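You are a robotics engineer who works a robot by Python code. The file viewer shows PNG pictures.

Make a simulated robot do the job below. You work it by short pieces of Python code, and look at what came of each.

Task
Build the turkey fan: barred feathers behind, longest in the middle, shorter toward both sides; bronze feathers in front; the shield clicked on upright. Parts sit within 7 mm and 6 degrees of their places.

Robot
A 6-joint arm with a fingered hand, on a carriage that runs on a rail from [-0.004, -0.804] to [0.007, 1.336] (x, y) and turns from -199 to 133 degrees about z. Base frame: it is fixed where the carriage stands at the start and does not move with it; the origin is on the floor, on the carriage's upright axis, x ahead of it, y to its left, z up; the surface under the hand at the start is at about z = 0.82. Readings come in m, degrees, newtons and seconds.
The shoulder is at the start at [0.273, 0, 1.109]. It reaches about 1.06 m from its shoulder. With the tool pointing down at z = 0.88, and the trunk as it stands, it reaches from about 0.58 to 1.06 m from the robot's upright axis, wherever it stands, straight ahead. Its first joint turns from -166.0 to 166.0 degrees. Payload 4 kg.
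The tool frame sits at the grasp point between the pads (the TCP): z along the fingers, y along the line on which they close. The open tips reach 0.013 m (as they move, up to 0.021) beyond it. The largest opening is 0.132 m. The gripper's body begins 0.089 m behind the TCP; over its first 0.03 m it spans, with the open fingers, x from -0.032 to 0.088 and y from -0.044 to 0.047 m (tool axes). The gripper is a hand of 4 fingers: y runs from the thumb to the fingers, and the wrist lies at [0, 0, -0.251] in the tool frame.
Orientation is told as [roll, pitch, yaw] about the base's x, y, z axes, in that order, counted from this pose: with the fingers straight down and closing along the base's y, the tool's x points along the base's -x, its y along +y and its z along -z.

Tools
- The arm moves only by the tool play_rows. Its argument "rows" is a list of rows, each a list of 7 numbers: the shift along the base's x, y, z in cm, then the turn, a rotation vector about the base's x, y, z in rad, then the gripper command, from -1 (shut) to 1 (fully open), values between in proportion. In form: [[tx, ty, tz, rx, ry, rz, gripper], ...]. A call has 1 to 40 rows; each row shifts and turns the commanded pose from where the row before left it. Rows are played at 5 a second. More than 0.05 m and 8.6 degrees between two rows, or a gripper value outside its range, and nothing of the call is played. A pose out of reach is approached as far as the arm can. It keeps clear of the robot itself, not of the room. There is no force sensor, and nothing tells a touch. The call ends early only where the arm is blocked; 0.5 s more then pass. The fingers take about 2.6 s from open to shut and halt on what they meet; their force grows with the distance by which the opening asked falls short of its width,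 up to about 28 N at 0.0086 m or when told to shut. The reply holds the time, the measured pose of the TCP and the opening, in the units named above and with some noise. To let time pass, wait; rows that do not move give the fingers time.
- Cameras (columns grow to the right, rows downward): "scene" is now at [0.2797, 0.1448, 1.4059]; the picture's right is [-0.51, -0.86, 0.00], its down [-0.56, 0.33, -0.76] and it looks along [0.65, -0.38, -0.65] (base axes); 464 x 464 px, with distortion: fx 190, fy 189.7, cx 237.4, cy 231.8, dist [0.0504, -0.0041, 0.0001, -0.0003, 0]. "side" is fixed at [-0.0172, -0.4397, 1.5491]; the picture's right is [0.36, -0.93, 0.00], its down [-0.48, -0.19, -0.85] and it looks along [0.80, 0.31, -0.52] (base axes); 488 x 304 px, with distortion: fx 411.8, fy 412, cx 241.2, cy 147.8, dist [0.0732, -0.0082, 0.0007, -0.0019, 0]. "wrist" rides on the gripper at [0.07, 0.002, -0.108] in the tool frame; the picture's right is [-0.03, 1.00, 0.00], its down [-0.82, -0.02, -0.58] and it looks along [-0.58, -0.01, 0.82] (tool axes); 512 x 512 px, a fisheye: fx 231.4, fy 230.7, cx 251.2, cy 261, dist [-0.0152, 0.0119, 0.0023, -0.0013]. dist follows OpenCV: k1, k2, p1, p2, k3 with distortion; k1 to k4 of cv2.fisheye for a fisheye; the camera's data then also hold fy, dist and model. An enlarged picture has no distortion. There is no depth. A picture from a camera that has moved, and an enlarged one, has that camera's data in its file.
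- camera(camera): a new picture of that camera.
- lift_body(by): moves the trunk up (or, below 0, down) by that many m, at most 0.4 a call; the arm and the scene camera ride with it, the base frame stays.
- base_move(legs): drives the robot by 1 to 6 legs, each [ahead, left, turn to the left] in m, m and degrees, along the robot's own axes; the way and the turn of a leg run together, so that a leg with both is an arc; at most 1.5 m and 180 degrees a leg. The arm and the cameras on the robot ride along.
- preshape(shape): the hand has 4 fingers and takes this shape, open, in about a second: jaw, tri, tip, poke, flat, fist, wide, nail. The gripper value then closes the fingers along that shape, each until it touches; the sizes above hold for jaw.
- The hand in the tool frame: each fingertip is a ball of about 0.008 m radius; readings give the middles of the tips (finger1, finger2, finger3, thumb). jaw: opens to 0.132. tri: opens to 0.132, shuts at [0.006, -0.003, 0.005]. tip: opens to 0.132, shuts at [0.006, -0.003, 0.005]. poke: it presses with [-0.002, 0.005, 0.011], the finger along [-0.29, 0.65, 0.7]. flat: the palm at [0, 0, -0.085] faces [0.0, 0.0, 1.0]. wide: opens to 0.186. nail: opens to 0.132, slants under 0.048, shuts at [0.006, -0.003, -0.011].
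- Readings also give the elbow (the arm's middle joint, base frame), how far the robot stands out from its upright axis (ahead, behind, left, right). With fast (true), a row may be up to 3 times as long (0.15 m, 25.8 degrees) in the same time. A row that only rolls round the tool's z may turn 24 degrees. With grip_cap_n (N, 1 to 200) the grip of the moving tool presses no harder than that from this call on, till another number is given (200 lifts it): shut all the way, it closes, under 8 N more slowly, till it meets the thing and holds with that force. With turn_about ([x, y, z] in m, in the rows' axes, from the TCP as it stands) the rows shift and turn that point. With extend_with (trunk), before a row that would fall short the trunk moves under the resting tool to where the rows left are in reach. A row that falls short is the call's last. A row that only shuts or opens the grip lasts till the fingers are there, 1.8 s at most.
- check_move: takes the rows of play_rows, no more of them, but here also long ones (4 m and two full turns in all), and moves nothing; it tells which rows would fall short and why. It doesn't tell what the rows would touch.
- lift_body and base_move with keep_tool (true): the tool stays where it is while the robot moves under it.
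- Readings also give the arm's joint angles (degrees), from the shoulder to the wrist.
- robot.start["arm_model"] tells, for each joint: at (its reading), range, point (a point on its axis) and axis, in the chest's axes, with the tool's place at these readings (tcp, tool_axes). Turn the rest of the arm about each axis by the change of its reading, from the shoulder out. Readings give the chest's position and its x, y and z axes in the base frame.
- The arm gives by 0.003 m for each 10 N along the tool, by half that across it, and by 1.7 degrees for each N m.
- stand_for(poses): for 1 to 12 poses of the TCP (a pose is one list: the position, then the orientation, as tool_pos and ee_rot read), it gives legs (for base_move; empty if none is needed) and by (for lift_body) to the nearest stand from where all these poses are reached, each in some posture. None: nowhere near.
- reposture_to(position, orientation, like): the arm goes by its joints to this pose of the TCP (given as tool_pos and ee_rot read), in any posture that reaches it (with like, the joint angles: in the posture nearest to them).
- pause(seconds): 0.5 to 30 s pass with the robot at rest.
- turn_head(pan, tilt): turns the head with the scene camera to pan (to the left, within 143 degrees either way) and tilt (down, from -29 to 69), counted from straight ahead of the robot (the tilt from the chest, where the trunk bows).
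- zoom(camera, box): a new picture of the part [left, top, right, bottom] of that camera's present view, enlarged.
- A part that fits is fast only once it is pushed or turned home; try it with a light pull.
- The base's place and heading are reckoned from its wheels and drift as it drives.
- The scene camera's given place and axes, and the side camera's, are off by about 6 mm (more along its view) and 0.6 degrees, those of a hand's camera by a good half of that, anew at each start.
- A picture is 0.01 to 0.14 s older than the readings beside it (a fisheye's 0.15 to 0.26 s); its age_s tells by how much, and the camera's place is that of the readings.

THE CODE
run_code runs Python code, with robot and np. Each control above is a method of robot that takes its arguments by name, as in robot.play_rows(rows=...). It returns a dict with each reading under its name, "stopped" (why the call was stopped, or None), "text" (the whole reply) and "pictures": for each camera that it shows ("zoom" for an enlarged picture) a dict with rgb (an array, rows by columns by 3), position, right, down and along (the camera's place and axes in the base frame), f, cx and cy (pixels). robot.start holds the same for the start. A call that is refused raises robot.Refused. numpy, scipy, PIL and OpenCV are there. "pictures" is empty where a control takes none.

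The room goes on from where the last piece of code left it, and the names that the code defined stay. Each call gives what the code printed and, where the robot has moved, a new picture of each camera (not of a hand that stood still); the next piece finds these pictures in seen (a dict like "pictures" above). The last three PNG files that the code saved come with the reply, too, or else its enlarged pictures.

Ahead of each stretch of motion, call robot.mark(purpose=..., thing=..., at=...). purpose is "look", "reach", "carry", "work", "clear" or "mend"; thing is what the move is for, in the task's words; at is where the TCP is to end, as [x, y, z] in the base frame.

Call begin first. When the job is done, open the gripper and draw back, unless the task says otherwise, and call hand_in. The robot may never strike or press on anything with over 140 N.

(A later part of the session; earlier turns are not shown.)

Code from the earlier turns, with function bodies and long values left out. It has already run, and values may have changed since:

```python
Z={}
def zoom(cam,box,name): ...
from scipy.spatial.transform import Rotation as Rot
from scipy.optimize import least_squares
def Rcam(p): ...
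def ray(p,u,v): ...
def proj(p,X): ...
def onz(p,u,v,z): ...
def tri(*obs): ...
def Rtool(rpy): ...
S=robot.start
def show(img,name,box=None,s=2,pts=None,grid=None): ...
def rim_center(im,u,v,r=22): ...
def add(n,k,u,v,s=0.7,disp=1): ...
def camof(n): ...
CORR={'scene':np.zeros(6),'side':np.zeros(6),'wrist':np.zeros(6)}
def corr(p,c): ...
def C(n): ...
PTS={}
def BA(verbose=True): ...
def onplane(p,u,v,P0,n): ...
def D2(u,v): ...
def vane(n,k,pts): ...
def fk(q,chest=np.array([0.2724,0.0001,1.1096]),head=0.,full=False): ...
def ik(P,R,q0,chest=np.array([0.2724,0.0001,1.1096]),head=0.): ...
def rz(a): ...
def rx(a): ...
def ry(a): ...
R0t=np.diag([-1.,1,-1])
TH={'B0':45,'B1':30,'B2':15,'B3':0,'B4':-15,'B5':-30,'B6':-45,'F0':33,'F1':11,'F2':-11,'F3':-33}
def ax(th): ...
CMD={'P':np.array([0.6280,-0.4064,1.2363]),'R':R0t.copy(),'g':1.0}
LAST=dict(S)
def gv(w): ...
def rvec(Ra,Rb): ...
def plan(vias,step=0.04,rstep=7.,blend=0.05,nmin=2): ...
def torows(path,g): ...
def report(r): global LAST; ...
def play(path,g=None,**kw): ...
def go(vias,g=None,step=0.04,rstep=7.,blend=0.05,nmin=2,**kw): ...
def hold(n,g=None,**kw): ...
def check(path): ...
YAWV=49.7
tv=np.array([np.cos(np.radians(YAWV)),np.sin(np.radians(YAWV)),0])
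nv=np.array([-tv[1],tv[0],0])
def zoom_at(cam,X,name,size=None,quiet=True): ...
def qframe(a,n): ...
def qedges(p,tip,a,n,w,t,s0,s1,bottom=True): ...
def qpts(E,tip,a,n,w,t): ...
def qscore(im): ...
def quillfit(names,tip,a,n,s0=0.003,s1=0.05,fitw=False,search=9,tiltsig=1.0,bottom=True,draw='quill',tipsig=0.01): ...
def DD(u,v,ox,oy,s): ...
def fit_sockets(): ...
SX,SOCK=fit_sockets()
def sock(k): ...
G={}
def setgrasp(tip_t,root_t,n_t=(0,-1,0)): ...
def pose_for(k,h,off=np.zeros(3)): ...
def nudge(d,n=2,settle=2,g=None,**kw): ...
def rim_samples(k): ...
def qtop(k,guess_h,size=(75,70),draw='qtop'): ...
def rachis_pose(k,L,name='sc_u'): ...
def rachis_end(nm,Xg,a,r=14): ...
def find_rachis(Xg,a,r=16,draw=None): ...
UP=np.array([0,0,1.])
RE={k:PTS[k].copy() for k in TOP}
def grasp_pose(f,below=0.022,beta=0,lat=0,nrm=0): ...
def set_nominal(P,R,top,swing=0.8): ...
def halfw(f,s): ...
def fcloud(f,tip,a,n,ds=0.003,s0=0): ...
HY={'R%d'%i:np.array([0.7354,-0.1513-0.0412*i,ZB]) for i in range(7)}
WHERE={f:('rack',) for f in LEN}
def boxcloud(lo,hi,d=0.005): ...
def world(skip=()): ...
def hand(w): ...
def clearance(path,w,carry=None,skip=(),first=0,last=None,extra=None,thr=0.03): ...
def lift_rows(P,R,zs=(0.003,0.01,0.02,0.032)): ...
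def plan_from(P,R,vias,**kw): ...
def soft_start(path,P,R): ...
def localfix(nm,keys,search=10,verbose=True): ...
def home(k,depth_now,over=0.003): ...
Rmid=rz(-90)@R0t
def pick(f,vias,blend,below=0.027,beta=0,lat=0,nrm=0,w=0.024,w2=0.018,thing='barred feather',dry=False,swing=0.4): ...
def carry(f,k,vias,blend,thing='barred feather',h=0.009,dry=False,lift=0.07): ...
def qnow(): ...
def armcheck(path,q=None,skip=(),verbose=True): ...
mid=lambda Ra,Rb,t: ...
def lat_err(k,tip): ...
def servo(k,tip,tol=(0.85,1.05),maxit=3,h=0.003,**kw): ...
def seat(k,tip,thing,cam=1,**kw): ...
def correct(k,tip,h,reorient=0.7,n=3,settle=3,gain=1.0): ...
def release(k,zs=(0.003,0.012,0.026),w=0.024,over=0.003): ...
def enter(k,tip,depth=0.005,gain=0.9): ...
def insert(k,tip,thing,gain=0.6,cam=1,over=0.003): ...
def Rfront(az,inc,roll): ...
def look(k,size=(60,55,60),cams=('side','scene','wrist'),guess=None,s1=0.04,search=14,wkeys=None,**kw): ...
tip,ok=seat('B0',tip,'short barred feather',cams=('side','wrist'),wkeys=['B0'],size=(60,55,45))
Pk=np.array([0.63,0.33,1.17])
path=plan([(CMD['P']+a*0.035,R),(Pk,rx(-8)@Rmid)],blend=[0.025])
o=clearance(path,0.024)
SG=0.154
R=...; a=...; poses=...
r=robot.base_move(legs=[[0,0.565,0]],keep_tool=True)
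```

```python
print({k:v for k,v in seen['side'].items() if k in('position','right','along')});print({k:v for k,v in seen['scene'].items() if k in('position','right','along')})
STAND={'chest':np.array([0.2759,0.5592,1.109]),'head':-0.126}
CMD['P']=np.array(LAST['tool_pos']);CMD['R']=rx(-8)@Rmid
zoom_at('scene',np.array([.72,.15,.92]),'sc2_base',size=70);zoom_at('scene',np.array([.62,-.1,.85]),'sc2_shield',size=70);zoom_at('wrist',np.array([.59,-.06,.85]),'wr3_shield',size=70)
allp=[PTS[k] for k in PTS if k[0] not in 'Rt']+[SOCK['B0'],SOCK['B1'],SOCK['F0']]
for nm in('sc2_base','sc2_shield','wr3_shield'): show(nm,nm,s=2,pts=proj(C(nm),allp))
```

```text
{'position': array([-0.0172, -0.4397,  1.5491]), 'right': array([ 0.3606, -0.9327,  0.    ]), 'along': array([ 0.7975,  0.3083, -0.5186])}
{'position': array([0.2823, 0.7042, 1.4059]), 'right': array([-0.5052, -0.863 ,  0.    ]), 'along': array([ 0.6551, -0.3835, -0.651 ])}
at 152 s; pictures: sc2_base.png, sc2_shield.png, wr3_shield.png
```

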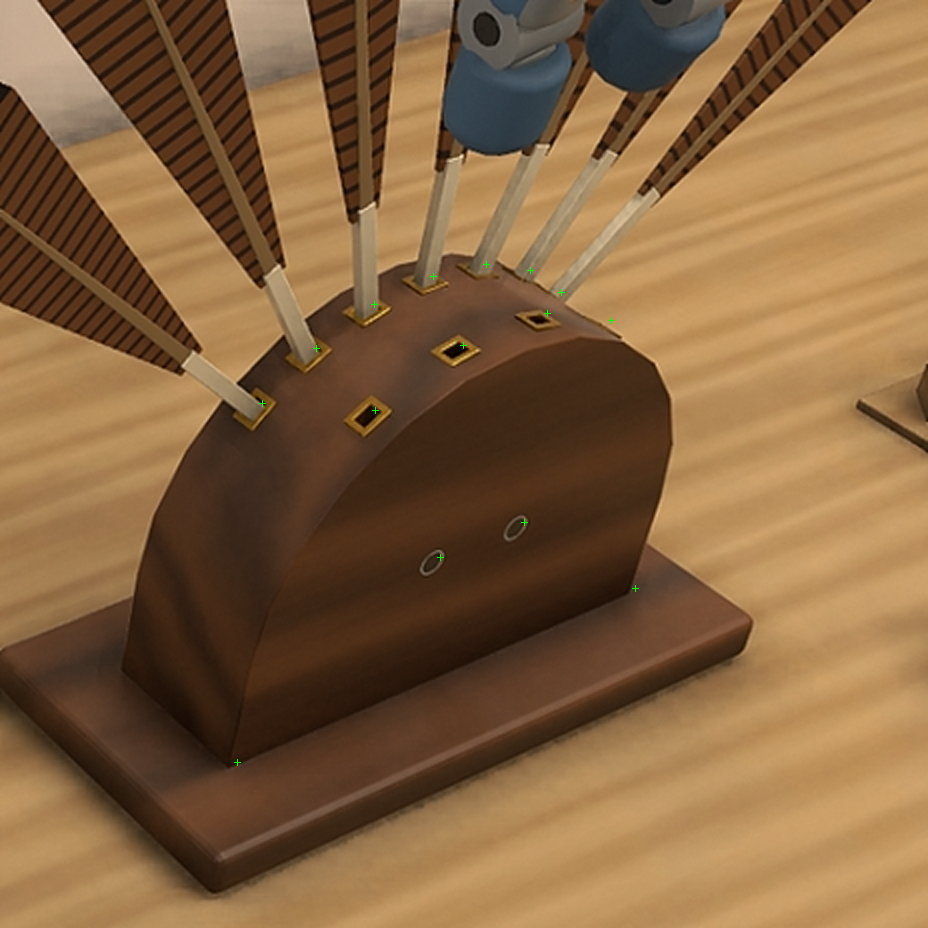

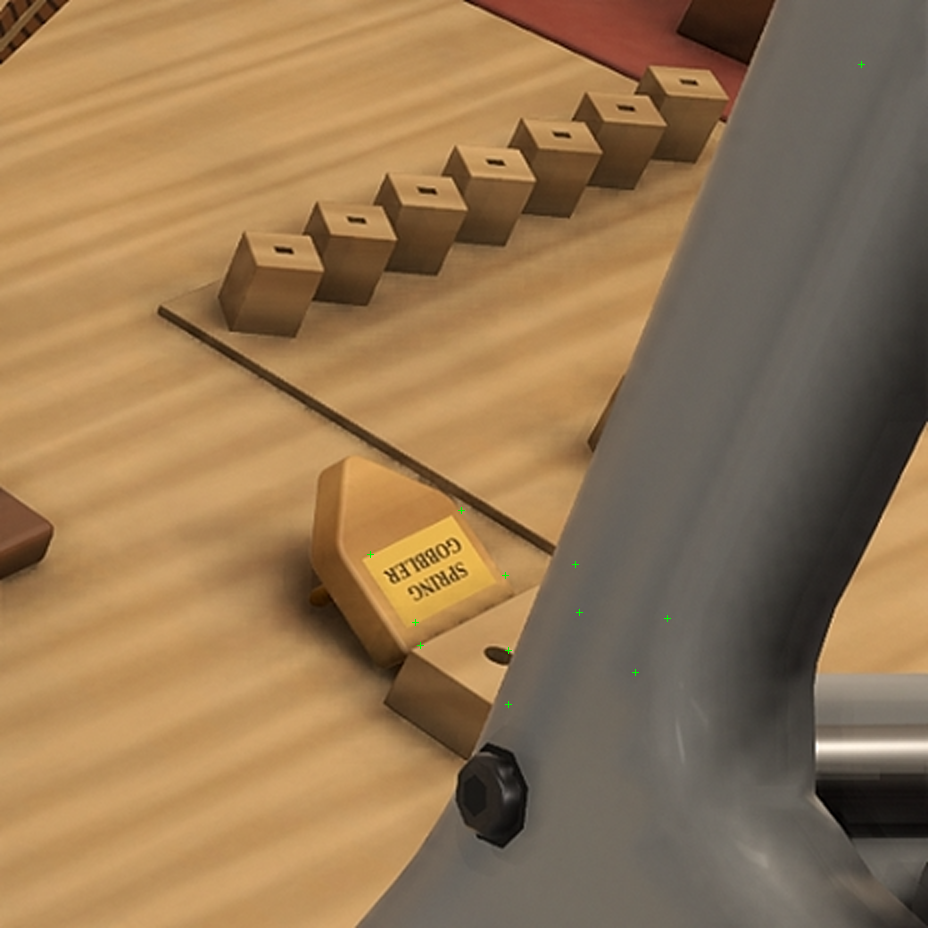

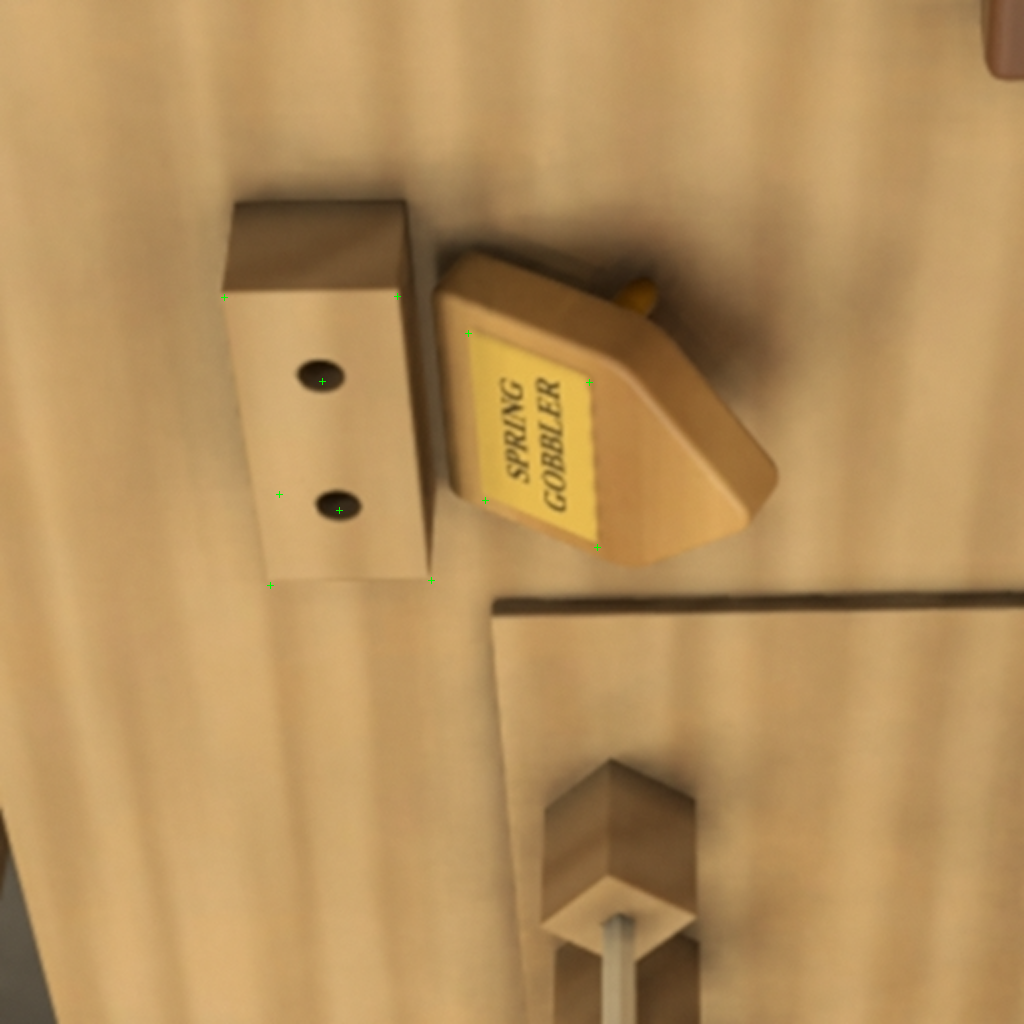

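```python
ZC={nm:C(nm) for nm in Z if 'shield' in nm and not nm.startswith('sc2')}
ob=[('sc2_base',SOCK['B0'],(254,409)),('sc2_base',SOCK['F0'],(368,415.5)),('sc2_base',SOCK['F1'],(456,351)),('sc2_base',SOCK['F2'],(537,320)),('sc2_base',PTS['ringL'],(431.5,562.5)),('sc2_base',PTS['ringR'],(515.5,528)),
('sc2_base',PTS['bFL'],(232,766)),('sc2_base',PTS['bFR'],(629,594)),('sc2_shield',PTS['lab1'],(363,559)),('sc2_shield',PTS['lab2'],(453,515)),('sc2_shield',PTS['lab4'],(407,626)),('sc2_shield',PTS['kBL'],(413,649)),('sc2_shield',PTS['holeL'],(499,655))]
CORR0={k:v.copy() for k,v in CORR.items()}
def res(x): return np.concatenate([(proj(corr(Z[nm],x),X)[0]-D2(*uv))/0.7 for nm,X,uv in ob]+[(x-CORR0['scene'])/np.array([.003]*3+[np.radians(.15)]*3)])
s=least_squares(res,CORR0['scene'],x_scale=1e-3);print((s.x-CORR0['scene'])*1000,np.sqrt((s.fun**2).mean()));CORR['scene']=s.x
ZC['sc2_shield']=C('sc2_shield')
for q in('Q0','Q1','Q2','Q3'):
    zoom_at('side',RE[q],'sd_u');o,v=rachis_end('sd_u',RE[q],UP,8);print(q,o-proj(C('sd_u'),RE[q])[0],v)
Rq=Rfront(YAWV-90,0,0)
def bronze_pose(f):
    ctr=RE[f]-nv*0.0015;axis=(ctr-HY[f])/np.linalg.norm(ctr-HY[f]);pt=HY[f]+axis*SG
    return pt-Rq[:,2]*0.0052,Rq
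Pg,Rg=bronze_pose('Q0');R=CMD['R'];print(Pg)
for vias in ([(np.array([0.56,0.08,1.10]),mid(R,Rg,0.45))],[(np.array([0.52,0.12,1.10]),mid(R,Rg,0.3))]):
    path=plan(vias+[(Pg+nv*0.085+UP*0.01,Rg),(Pg+nv*0.03,Rg)],blend=[0.1,0.04])
    Q=armcheck(path);print(Q[::3].round(0));clearance(path,0.056)
```

```text
[ 1.8623 -0.6419 -1.6287  1.5919 -0.1757  0.7139] 0.5255989529568417
Q0 [-3.5  8. ] 13.732328
Q1 [-1.5 -2. ] 7.881628
Q2 [-2.5  8. ] 5.800729
Q3 [-1.5  6. ] 7.487934
[ 0.6022 -0.186   0.9842]
arm clearance (np.float64(0.104), np.str_('block'), 24) wall 0.372 table 0.095 limit margin [79. 61. 30. 25. 42. 88.] max step [6. 4. 4. 8. 4. 6.]
[[ 31.   1. 114.  -6.  61. -27.]
 [ 47.   2. 116.  10.  51. -39.]
 [ 62.   7. 117.  33.  47. -56.]
 [ 74.  15. 116.  56.  49. -70.]
 [ 81.  24. 115.  76.  53. -79.]
 [ 84.  33. 113.  95.  59. -83.]
 [ 85.  42. 111. 113.  67. -83.]
 [ 83.  51. 108. 130.  73. -78.]
 [ 79.  57.  98. 139.  70. -74.]]
rows 25 clearances mm {'hand-Q0': (np.float64(26.3), 24)}
arm clearance (np.float64(0.104), np.str_('block'), 24) wall 0.376 table 0.095 limit margin [77. 61. 29. 25. 42. 88.] max step [8. 3. 4. 8. 4. 8.]
[[ 32.   1. 114.  -6.  61. -28.]
 [ 52.   2. 118.  11.  51. -45.]
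 [ 70.   9. 117.  34.  48. -64.]
 [ 79.  18. 115.  55.  51. -75.]
 [ 84.  27. 113.  75.  55. -81.]
 [ 86.  35. 112.  93.  61. -84.]
 [ 86.  43. 111. 111.  67. -83.]
 [ 83.  51. 107. 130.  73. -78.]
 [ 79.  57.  98. 139.  70. -74.]]
rows 25 clearances mm {'hand-Q0': (np.float64(26.3), 24)}
at 152 s; pictures: 405_zoom.png, 406_zoom.png, 407_zoom.png
```

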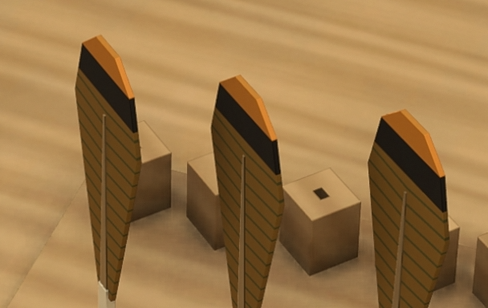

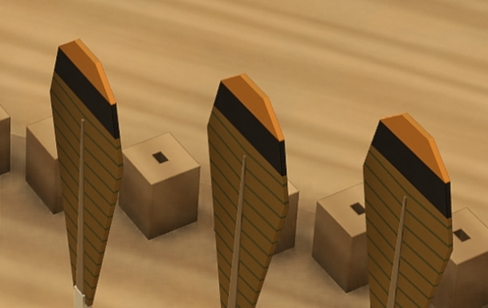

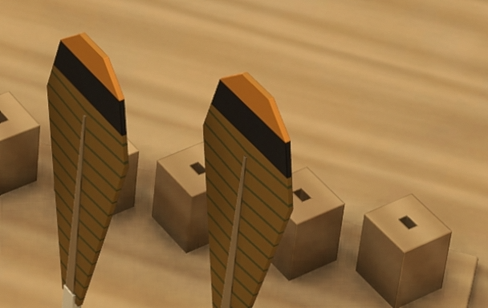

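```python
path=plan([(np.array([0.56,0.08,1.10]),mid(R,Rg,0.45)),(Pg+nv*0.085+UP*0.01,Rg),(Pg+nv*0.028,Rg)],blend=[0.1,0.04],rstep=7.5)
rr=check(path)
if rr['text'].startswith('every row'):
    r=play(path+[path[-1]]*3,gv(0.058));print(r['fingertips'],r['ee_rot'])
    zoom('wrist',[150,130,350,330],'wr_u');zoom_at('side',Pg,'sd_u')
    tipsw=np.array(LAST['tool_pos'])+np.array(LAST['fingertips'])@Rtool(LAST['ee_rot']).T
    vp=[RE['Q0'],HY['Q0']+UP*0.078,RE['Q0']+tv*.023-UP*.003,RE['Q0']-tv*.023-UP*.003]
    show('wr_u','wr_u',s=2,pts=proj(C('wr_u'),vp));show('sd_u','sd_u',s=2,pts=proj(C('sd_u'),list(tipsw)+vp))
```

```text
every row is in reach
fingertips at the last pose, as now bent (base frame): [[0.558, -0.202, 1.003], [0.559, -0.203, 0.967], [0.612, -0.14, 0.967], [0.611, -0.141, 1.003]]
t=157.1 stop None pos [0.5798, -0.1652, 0.9852] err mm [-1.   2.7  1. ] rot err [ 0.1  -0.17 -0.2 ] w 0.058 q [78.8, 56.8, 0.0, 97.9, 139.0, 70.4, -73.6]
[[0.0183, 0.0371, 0.0057], [-0.0181, 0.0365, 0.005], [-0.0187, -0.0379, 0.0052], [0.0176, -0.037, 0.0046]] [-110.1, 89.8, 29.4]
wr_u (512, 512, 3) {'position': array([ 0.496 , -0.0969,  1.0554]), 'right': array([-0.6495, -0.7599, -0.0263]), 'down': array([-0.4244,  0.391 , -0.8167]), 'along': array([ 0.6309, -0.5193, -0.5764]), 'f': 485.2, 'cx': 259.4, 'cy': 343.9, 'age_s': 0.23}
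at 157 s; pictures: scene, wrist, side, wr_u.png, sd_u.png
```

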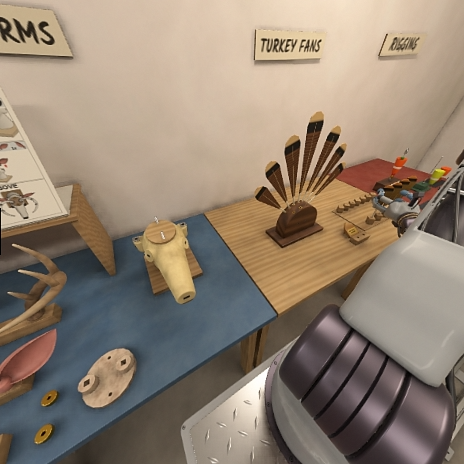

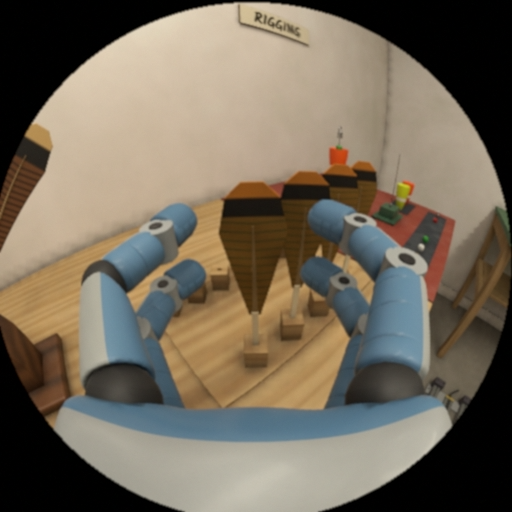

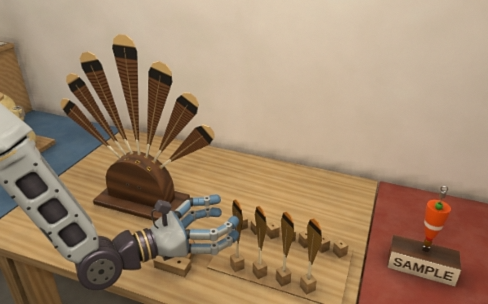

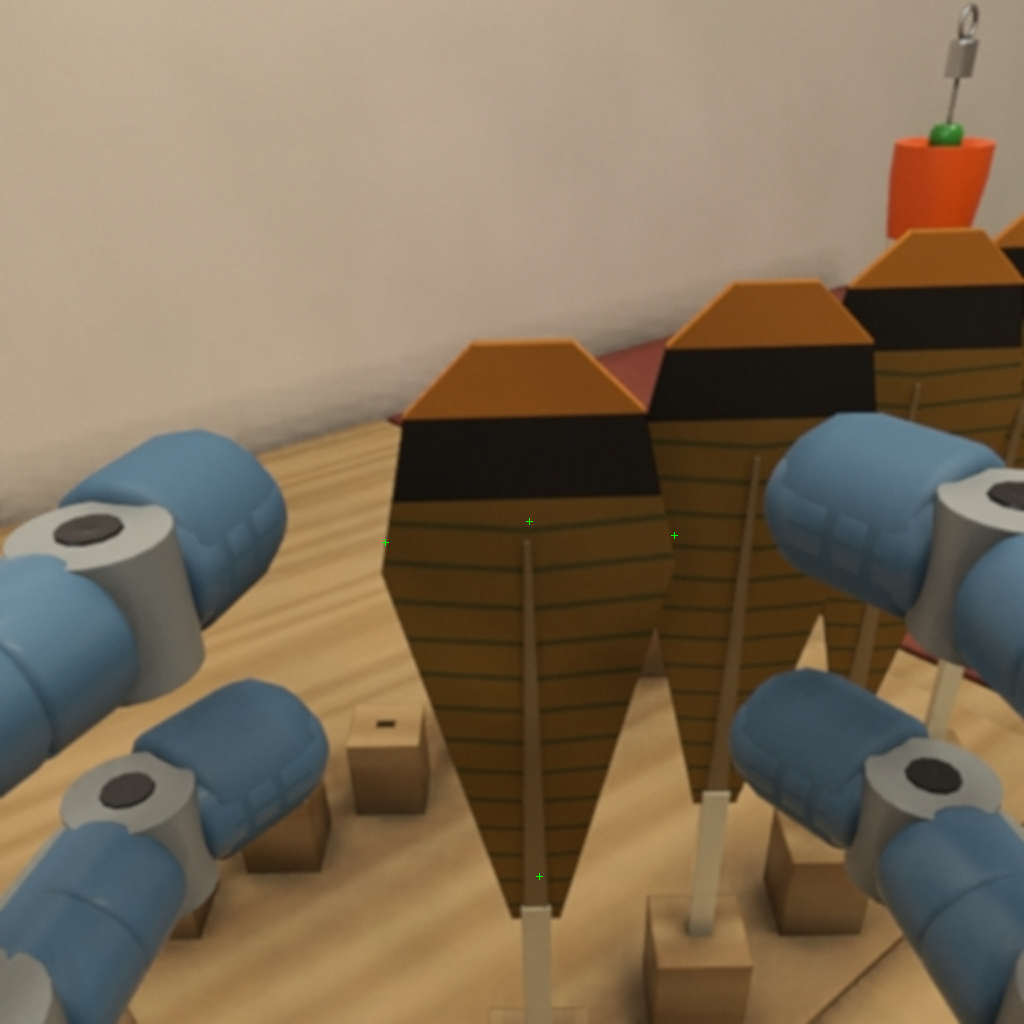

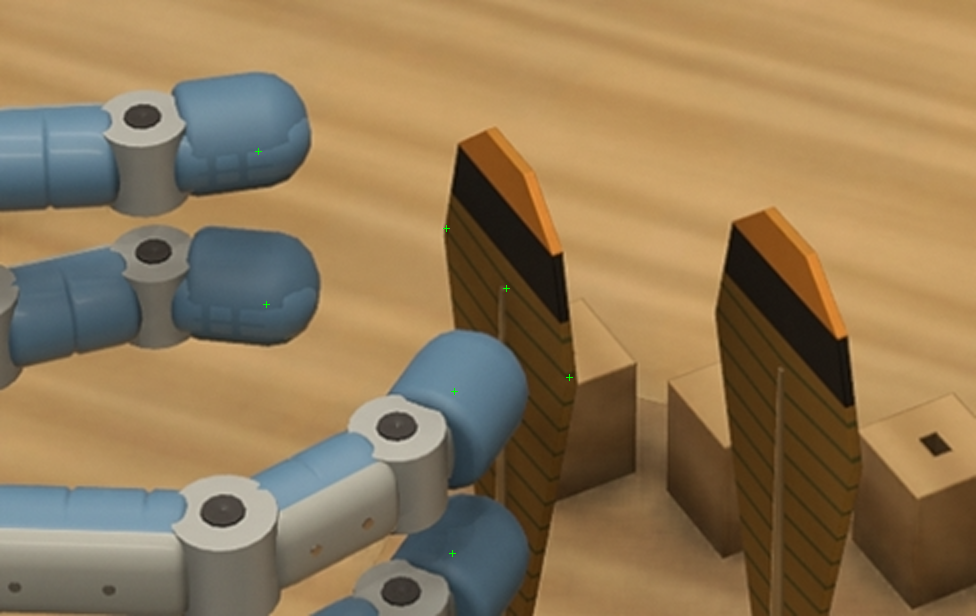

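```python
P=CMD['P'].copy();d=-nv*0.030-UP*0.004
r=play([(P+d*s,Rg) for s in(.15,.45,.75,.93,1,1,1,1)],gv(0.052));print(r['fingertips'])
zoom('wrist',[170,150,340,380],'wr_u');zoom_at('side',Pg,'sd_u',size=60)
tipsw=np.array(LAST['tool_pos'])+np.array(LAST['fingertips'])@Rtool(LAST['ee_rot']).T
show('wr_u','wr_u',s=2,pts=proj(C('wr_u'),vp));show('sd_u','sd_u',s=2,pts=proj(C('sd_u'),list(tipsw)));
```

```text
t=158.8 stop None pos [0.6046, -0.1875, 0.9809] err mm [ 0.9 -0.2  0.7] rot err [ 0.05 -0.09 -0.3 ] w 0.051 q [76.8, 59.2, 0.0, 92.2, 140.2, 67.4, -72.1]
[[0.0181, 0.0337, 0.0054], [-0.0183, 0.0336, 0.0049], [-0.0176, -0.0337, 0.0052], [0.0185, -0.0343, 0.005]]
wr_u (512, 512, 3) {'position': array([ 0.5216, -0.1185,  1.0497]), 'right': array([-0.6495, -0.7597, -0.0299]), 'down': array([-0.4219,  0.3929, -0.8171]), 'along': array([ 0.6325, -0.5181, -0.5757]), 'f': 441.3, 'cx': 246.4, 'cy': 245.1, 'age_s': 0.238}
at 159 s; pictures: scene, wrist, side, wr_u.png, sd_u.png
```

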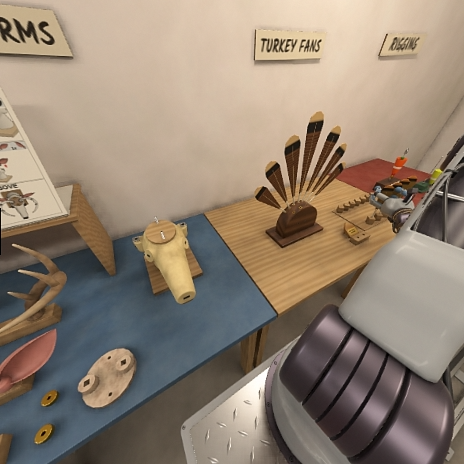

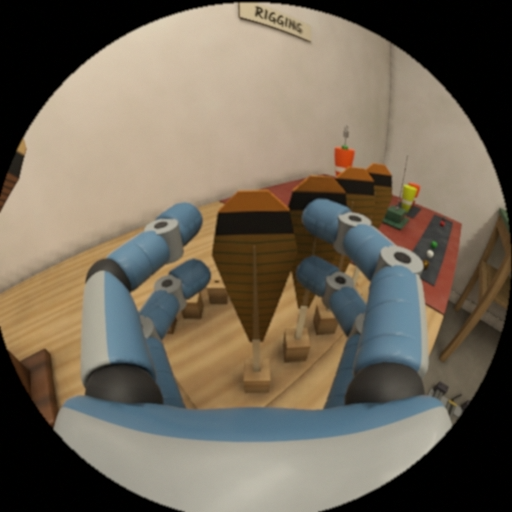

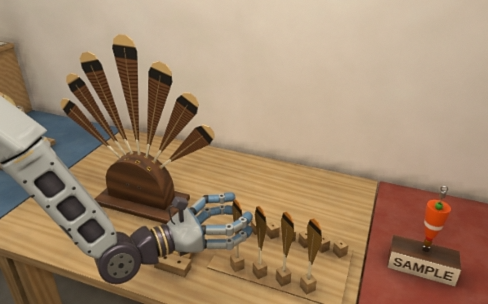

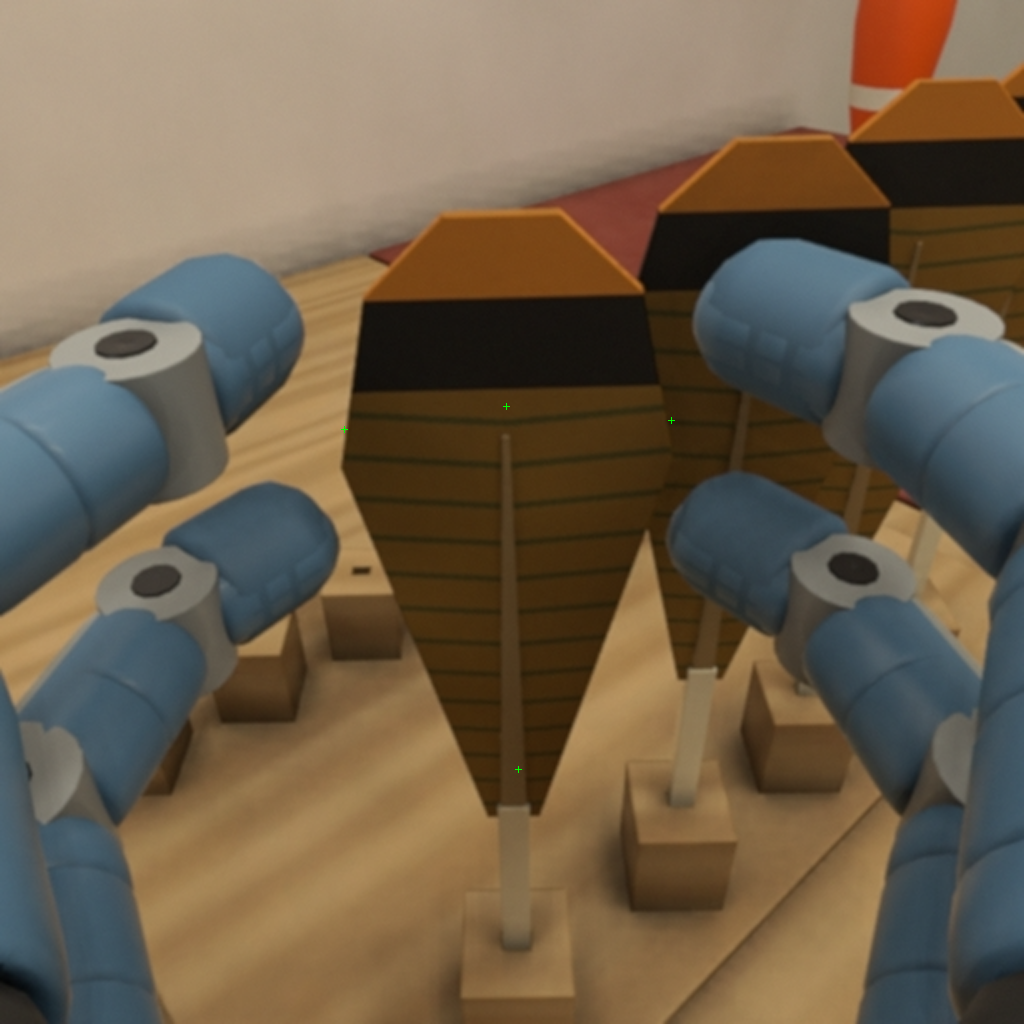

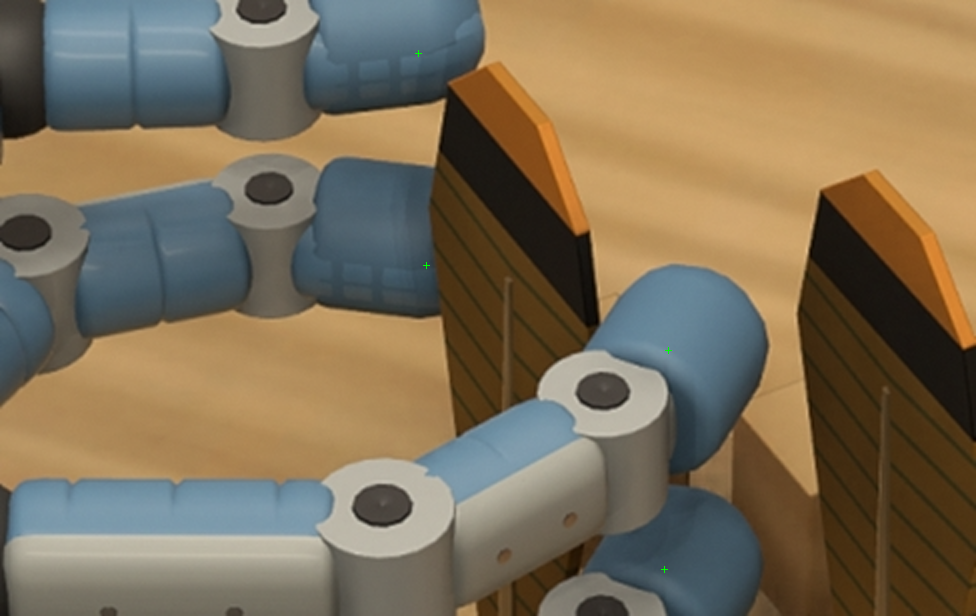

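```python
def toolcam(nm):
    """the corrected wrist camera of picture nm, in the tool frame"""
    p=Z[nm];q=dict(p);q['position']=WC['position'];q['right'],q['down'],q['along']=WC['right'],WC['down'],WC['along'];return corr(q,CORR['wrist'])
p=Z['wr_u'];Pm,Rm=np.array(LAST['tool_pos']),Rtool(LAST['ee_rot'])
print(Rm.T@(p['position']-Pm),Rm.T@Rcam(p))
p0=S['pictures']['wrist'];Pm0,Rm0=np.array(S['tool_pos']),Rtool(S['ee_rot']);print(Rm0.T@(p0['position']-Pm0),Rm0.T@Rcam(p0))
M=(Rm.T@Rcam(p)+Rm0.T@Rcam(p0))/2
WC={'position':(Rm.T@(p['position']-Pm)+Rm0.T@(p0['position']-Pm0))/2,'right':M[:,0],'down':M[:,1],'along':M[:,2]}
picks=dict(tL=(441,214),tR=(561,211),sL=(363,302),sR=(644,294),bL=(353,392),bR=(660,385),wL=(342,468),wR=(672,458),vL=(488,816),vR=(540,815),qL=(499,807),qR=(528,806),re=(506,434))
tc=toolcam('wr_u')
for z0 in(-0.002,0.001):
    X={k:onplane(tc,*D2(*v),np.array([0,0,z0]),np.array([0,0,1.])) for k,v in picks.items()}
    print(z0,{k:((x-X['re'])[:2]*1000).round(1).tolist() for k,x in X.items()},X['re'])
pc=corr(Z['sc_hold'],CORR0['scene'])
X={k:onplane(pc,*D2(*v),PTS['Q0'],nv)-PTS['Q0'] for k,v in dict(tL=(502,181),tR=(558,185),sL=(457,208),sR=(594,222),bL=(444,241),bR=(597,260),wL=(426,270),wR=(600,292),vL=(458,483),vR=(494,487),qL=(466,480),qR=(486,481)).items()}
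print({k:(round(x[2]*1000,1),round(-x@tv*1000,1)) for k,x in X.items()})
```

```text
[ 0.0689  0.0015 -0.1079] [[-0.0283 -0.8168 -0.5762]
 [ 0.9995 -0.0224 -0.0173]
 [ 0.0012 -0.5765  0.8171]]
[ 0.0697  0.0014 -0.107 ] [[-0.0224 -0.8167 -0.5766]
 [ 0.9997 -0.0194 -0.0114]
 [-0.0018 -0.5766  0.8169]]
-0.002 {'tL': [30.4, -7.1], 'tR': [30.4, 7.0], 'sL': [19.7, -17.5], 'sR': [19.8, 17.5], 'bL': [7.0, -20.2], 'bR': [7.0, 20.5], 'wL': [-5.0, -23.2], 'wR': [-4.5, 23.1], 'vL': [-86.1, -4.9], 'vR': [-86.0, 5.1], 'qL': [-83.3, -2.8], 'qR': [-83.1, 2.8], 're': [0.0, 0.0]} [ 0.0045  0.0005 -0.002 ]
0.001 {'tL': [31.3, -7.3], 'tR': [31.3, 7.2], 'sL': [20.3, -18.0], 'sR': [20.4, 18.0], 'bL': [7.3, -20.8], 'bR': [7.2, 21.1], 'wL': [-5.1, -23.9], 'wR': [-4.6, 23.8], 'vL': [-88.6, -5.1], 'vR': [-88.5, 5.2], 'qL': [-85.7, -2.8], 'qR': [-85.5, 2.9], 're': [0.0, 0.0]} [0.0027 0.0006 0.001 ]
{'tL': (np.float64(30.7), np.float64(-7.3)), 'tR': (np.float64(31.4), np.float64(6.8)), 'sL': (np.float64(19.9), np.float64(-17.6)), 'sR': (np.float64(20.3), np.float64(17.6)), 'bL': (np.float64(7.9), np.float64(-19.6)), 'bR': (np.float64(7.3), np.float64(20.4)), 'wL': (np.float64(-3.2), np.float64(-23.1)), 'wR': (np.float64(-3.9), np.float64(22.9)), 'vL': (np.float64(-85.1), np.float64(-5.0)), 'vR': (np.float64(-84.8), np.float64(5.3)), 'qL': (np.float64(-83.4), np.float64(-2.9)), 'qR': (np.float64(-82.7), np.float64(2.8))}
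at 159 s; pictures: none, as the robot has not moved
```

```python
VM={k:np.array(v)/1000 for k,v in dict(tL=(30.6,-7.1),tR=(30.6,7.1),sL=(19.9,-17.5),sR=(19.9,17.5),bL=(7.1,-20.3),bR=(7.1,20.3),wL=(-4.5,-23.1),wR=(-4.5,23.1),vL=(-85.8,-5),vR=(-85.8,5),qL=(-83.1,-2.8),qR=(-83.1,2.8),re=(0,0)).items()}
def vane_pnp(nm,picks,disp=2,z0=0.003):
    tc=toolcam(nm);ks=list(picks);M=np.array([[*VM[k],-0.0008 if k[0]=='q' else 0] for k in ks]);uv=(np.array([picks[k] for k in ks])+.5)/disp-.5
    f=lambda x:np.concatenate([(proj(tc,M@Rot.from_rotvec(x[3:]).as_matrix().T+x[:3])-uv).ravel(),x[3:]/0.05])
    s=least_squares(f,[0.004,0,z0,0,0,0],x_scale=[1e-3]*3+[1e-2]*3);R=Rot.from_rotvec(s.x[3:]).as_matrix()
    print('vane in tool: shaft end mm',(s.x[:3]*1000).round(1),'rot deg',np.degrees(s.x[3:]).round(1),'rms %.2f'%np.sqrt((s.fun**2).mean()));return s.x[:3],R
vane_pnp('wr_u',picks)
P=CMD['P'].copy();d=nv*0.0048
r=play([(P+d*s,Rg) for s in(.5,1,1)],gv(0.048))
r=hold(1,-1,grip_cap_n=8);print(r['fingertips']);r=hold(2,-1);print(r['fingertips'])
zoom('wrist',[170,150,340,380],'wr_u');zoom_at('side',Pg,'sd_u',size=60)
show('wr_u','wr_u',s=2);show('sd_u','sd_u',s=2);
```

```text
vane in tool: shaft end mm [ 4.4  0.6 -2.1] rot deg [ 0.4  0.3 -0. ] rms 0.48
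t=159.7 stop None pos [0.6006, -0.185, 0.9813] err mm [ 0.6 -0.8  1.1] rot err [ 0.06 -0.08 -0.2 ] w 0.0485 q [77.2, 58.9, 0.0, 93.0, 140.0, 67.8, -72.3]
t=160.9 stop None pos [0.6005, -0.185, 0.9812] err mm [ 0.5 -0.8  1. ] rot err [ 0.05 -0.09  0.  ] w 0.035 q [77.2, 59.0, 0.0, 93.0, 140.0, 67.8, -72.3]
[[0.0184, 0.0253, 0.0049], [-0.0187, 0.0251, 0.0056], [-0.0182, -0.0249, 0.0047], [0.0189, -0.0248, 0.0042]]
t=161.4 stop None pos [0.6006, -0.185, 0.9812] err mm [ 0.6 -0.8  1. ] rot err [ 0.08 -0.18 -0.2 ] w 0.0349 q [77.2, 59.0, 0.0, 93.0, 140.0, 67.8, -72.3]
[[0.0184, 0.0253, 0.0049], [-0.0187, 0.0251, 0.0056], [-0.0182, -0.0249, 0.0047], [0.0189, -0.0248, 0.0042]]
wr_u (512, 512, 3) {'position': array([ 0.5181, -0.1167,  1.0508]), 'right': array([-0.6498, -0.7596, -0.0288]), 'down': array([-0.423 ,  0.3928, -0.8165]), 'along': array([ 0.6315, -0.5184, -0.5765]), 'f': 441.3, 'cx': 246.4, 'cy': 245.1, 'age_s': 0.215}
at 161 s; pictures: scene, wrist, side, wr_u.png, sd_u.png
```

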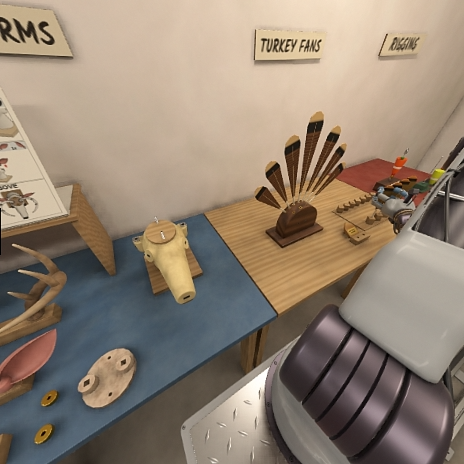

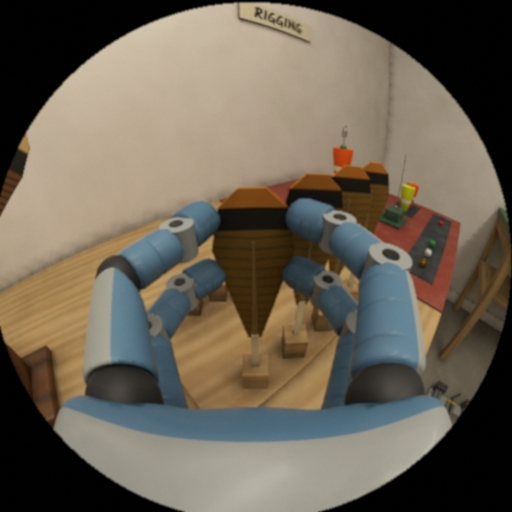

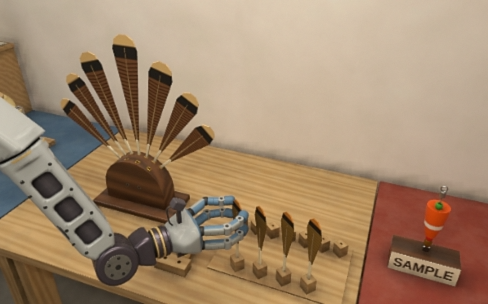

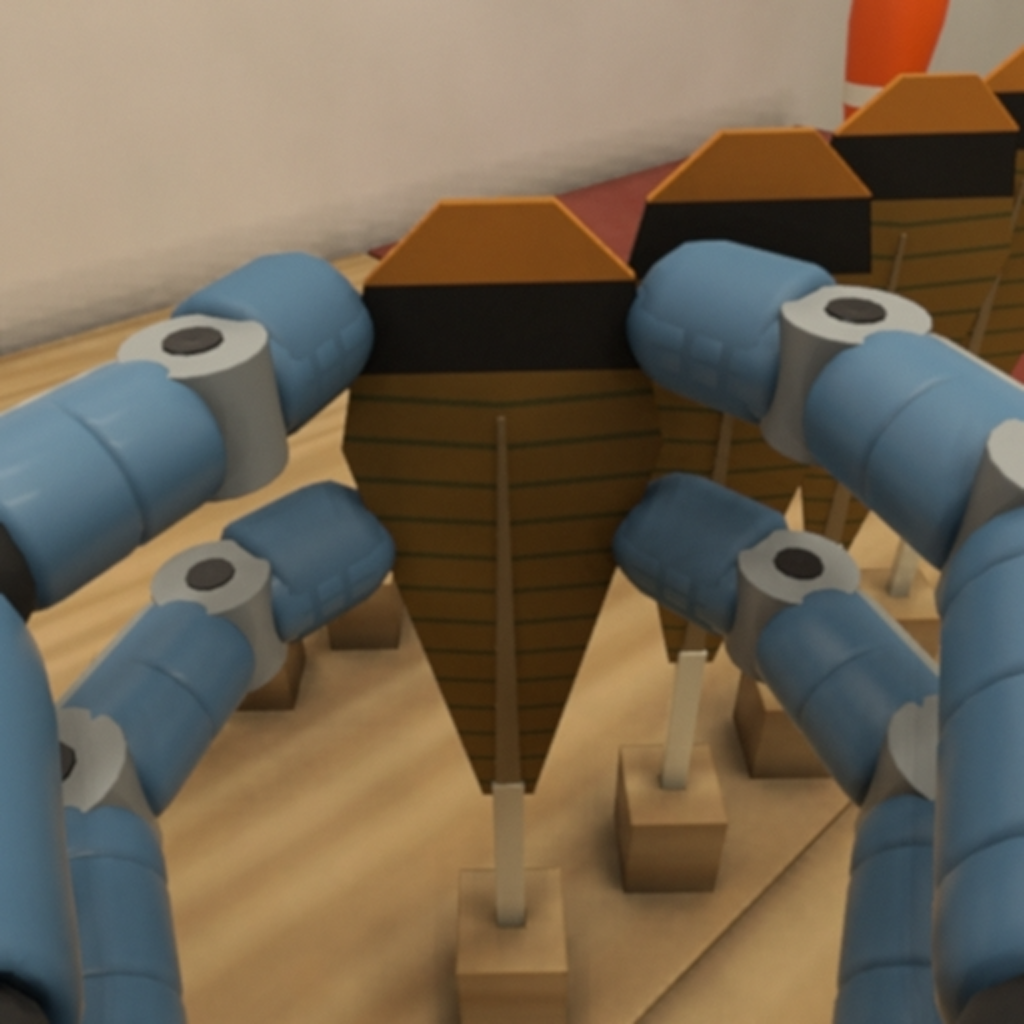

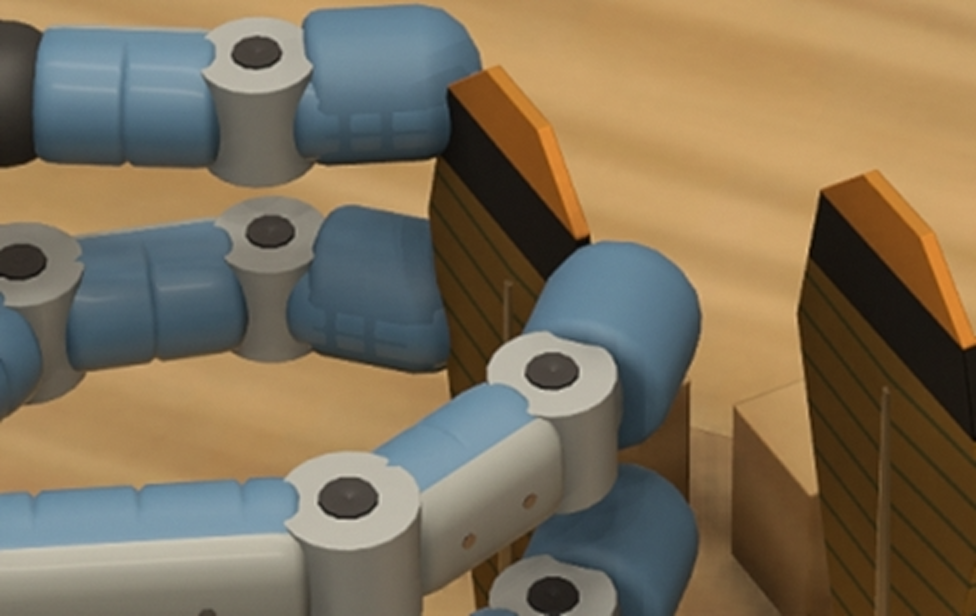

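```python
t_,R_=vane_pnp('wr_u',dict(tL=(439,202),tR=(556,200),sL=(364,286),sR=(635,280),wL=(342,449),vL=(483,794),vR=(535,793),qL=(494,785),qR=(523,784),re=(502,417)))
def set_bronze(t_,R_):
    root=t_+R_@[0,0,0.0013];tip=t_+R_@[-0.160,0,0.0013];setgrasp(tip,root,R_@[0,0,-1.]);G['root']=root;print('tip in tool',tip)
set_bronze(t_,R_)
SHIELD=np.array([[0.574+u*.866-w*.5*-1*-1,-0.048+y,0.8236+u*.5+w*.866] for u in np.arange(0,.07,.004) for y in np.linspace(-.03,.03,16) for w in(0,.006,.012)])+[0.006,0,0]
def carry_b(f,k,h=0.010,dry=False,off=np.zeros(3)):
    P=CMD['P'].copy();R=CMD['R'];P1,R1=pose_for(k,h,off);c,a,n=sock(k)
    up=P1+a*0.022+n*0.018
    vias=[(P+UP*0.06,R),(np.array([0.665,-0.03,1.13]) if TH[k]>0 else np.array([0.655,-0.10,1.11]),mid(R,R1,0.55)),(up,R1),(P1+a*0.012,R1),(P1,R1)]
    path=plan(vias,blend=[0.025,0.08,0.03,0.01],step=0.035);path=soft_start(path,P,R)+[path[-1]]*3
    o=clearance(path,0.035,f,skip=('hold'+f,),thr=0.02);armcheck(path,skip=(f,));rr=check(path)
    if dry or min([v[0] for v in o.values()]+[1])<0.005 or not rr['text'].startswith('every row'): print('not played');return None
    robot.mark(purpose='carry',thing='bronze feather',at=P1.tolist())
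    r=play(path);print(r['fingertips']);return r
r=carry_b('Q0','F0')
if r: tip,aa=look('F0',tiltsig=0.7,search=25,wkeys=['F0','F1'],size=(60,55,55))
```

```text
vane in tool: shaft end mm [ 4.3 -0.   2.9] rot deg [0.6 0.4 0.2] rms 0.50
tip in tool [-0.1557 -0.0006  0.0051]
rows 24 clearances mm {'part-base': (np.float64(10.4), 20)}
arm clearance (np.float64(0.092), np.str_('block'), 0) wall 0.460 table 0.095 limit margin [87. 59.  1. 24. 30. 55.] max step [3. 4. 4. 3. 2. 3.]
every row is in reach
fingertips at the last pose, as now bent (base frame): [[0.721, 0.278, 1.128], [0.72, 0.259, 1.098], [0.721, 0.3, 1.071], [0.721, 0.321, 1.102]]
t=166.3 stop None pos [0.7143, 0.2906, 1.0995] err mm [-1.7  0.9  1.4] rot err [ 0.   0.  -0.4] w 0.0349 q [54.8, 27.5, 0.0, 144.4, 126.2, 85.2, -116.8]
[[0.0184, 0.0253, 0.0049], [-0.0187, 0.0251, 0.0056], [-0.0182, -0.0249, 0.0047], [0.0189, -0.0248, 0.0042]]
sd_t rims 4 shift [0.06 0.22] score 32 | sc_t rims 8 shift [-0.08  0.32] score 7 | wr_t rims 2 shift [-24.99  35.26] score 65 | 
quill tip [0.7159 0.2054 0.975 ] axis [0.0533 0.5503 0.8333] w,t 0.0061 0.004 n [34, 5, 31] rms px 0.68
tip rel socket mm: height 16.62  front 4.00  side -3.62  tilt deg front -2.91 side 0.45  b= [ 0.    0.84 -0.54]
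tip in tool(cmd) [-0.1491  0.0031  0.0011]
at 166 s; pictures: scene, wrist, side, quill.png
```

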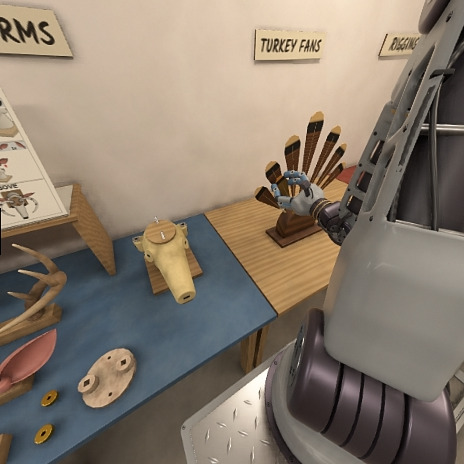

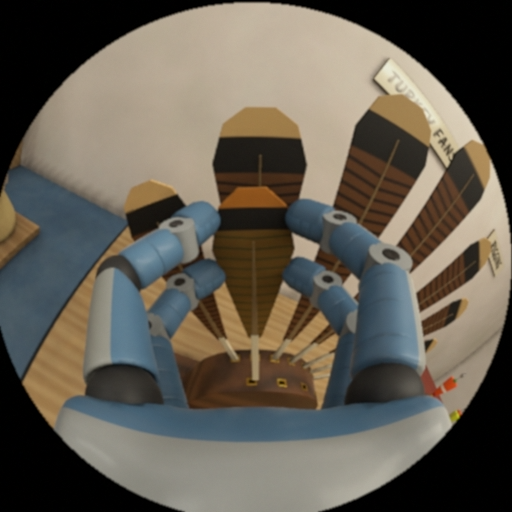

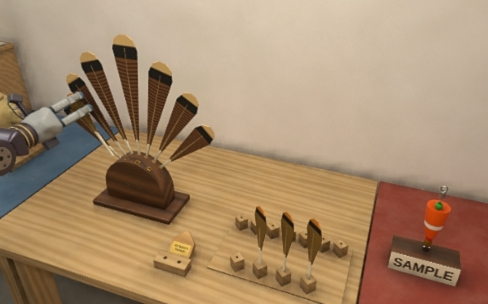

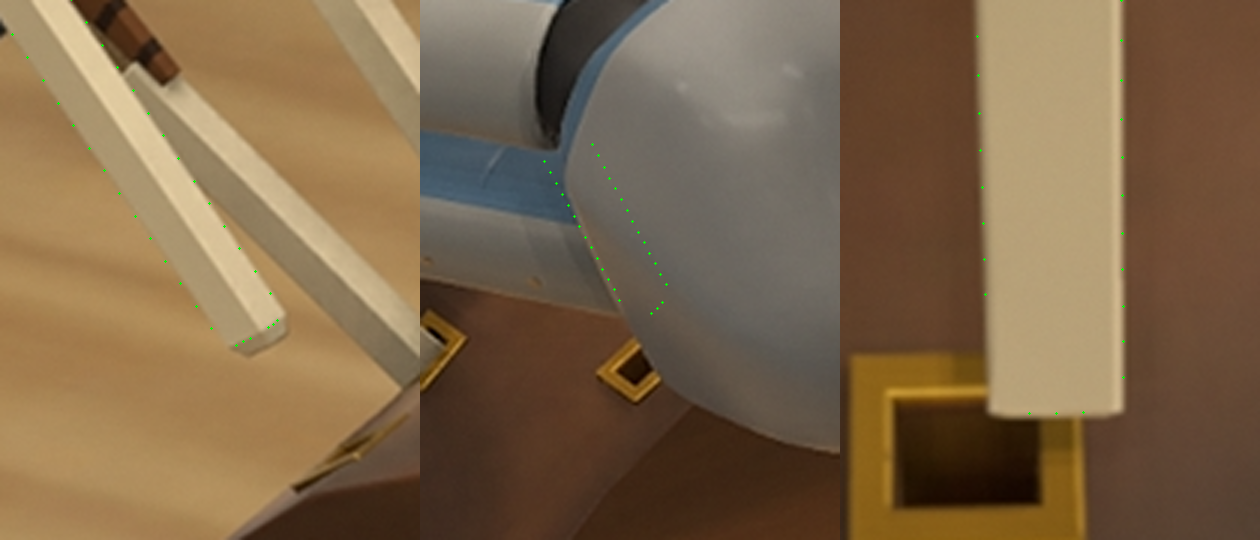

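```python
tip,aa=look('F0',cams=('side','wrist'),guess=tip,tiltsig=0.7,search=25,wkeys=['F0','F1'],size=(60,55,55),s1=0.035)
zoom('wrist',[170,150,340,400],'wr_u');show('wr_u','wr_u',s=2,pts=proj(C('wr_u'),[SOCK[k] for k in SOCK]));
```

```text
sd_t rims 4 shift [0.07 0.23] score 33 | wr_t rims 2 shift [-24.97  35.26] score 65 | 
quill tip [0.7158 0.2054 0.975 ] axis [0.0541 0.5504 0.8331] w,t 0.0061 0.004 n [34, 31] rms px 0.57
tip rel socket mm: height 16.62  front 4.04  side -3.64  tilt deg front -2.96 side 0.46  b= [ 0.    0.84 -0.54]
tip in tool(cmd) [-0.1491  0.0031  0.0011]
wr_u (512, 512, 3) {'position': array([0.6063, 0.3294, 1.1587]), 'right': array([-0.0181, -0.8502,  0.5262]), 'down': array([-0.5849, -0.4178, -0.6952]), 'along': array([ 0.8108, -0.3203, -0.4898]), 'f': 396.3, 'cx': 247.0, 'cy': 220.1, 'age_s': 0.236}
at 166 s; pictures: quill.png, wr_u.png
```

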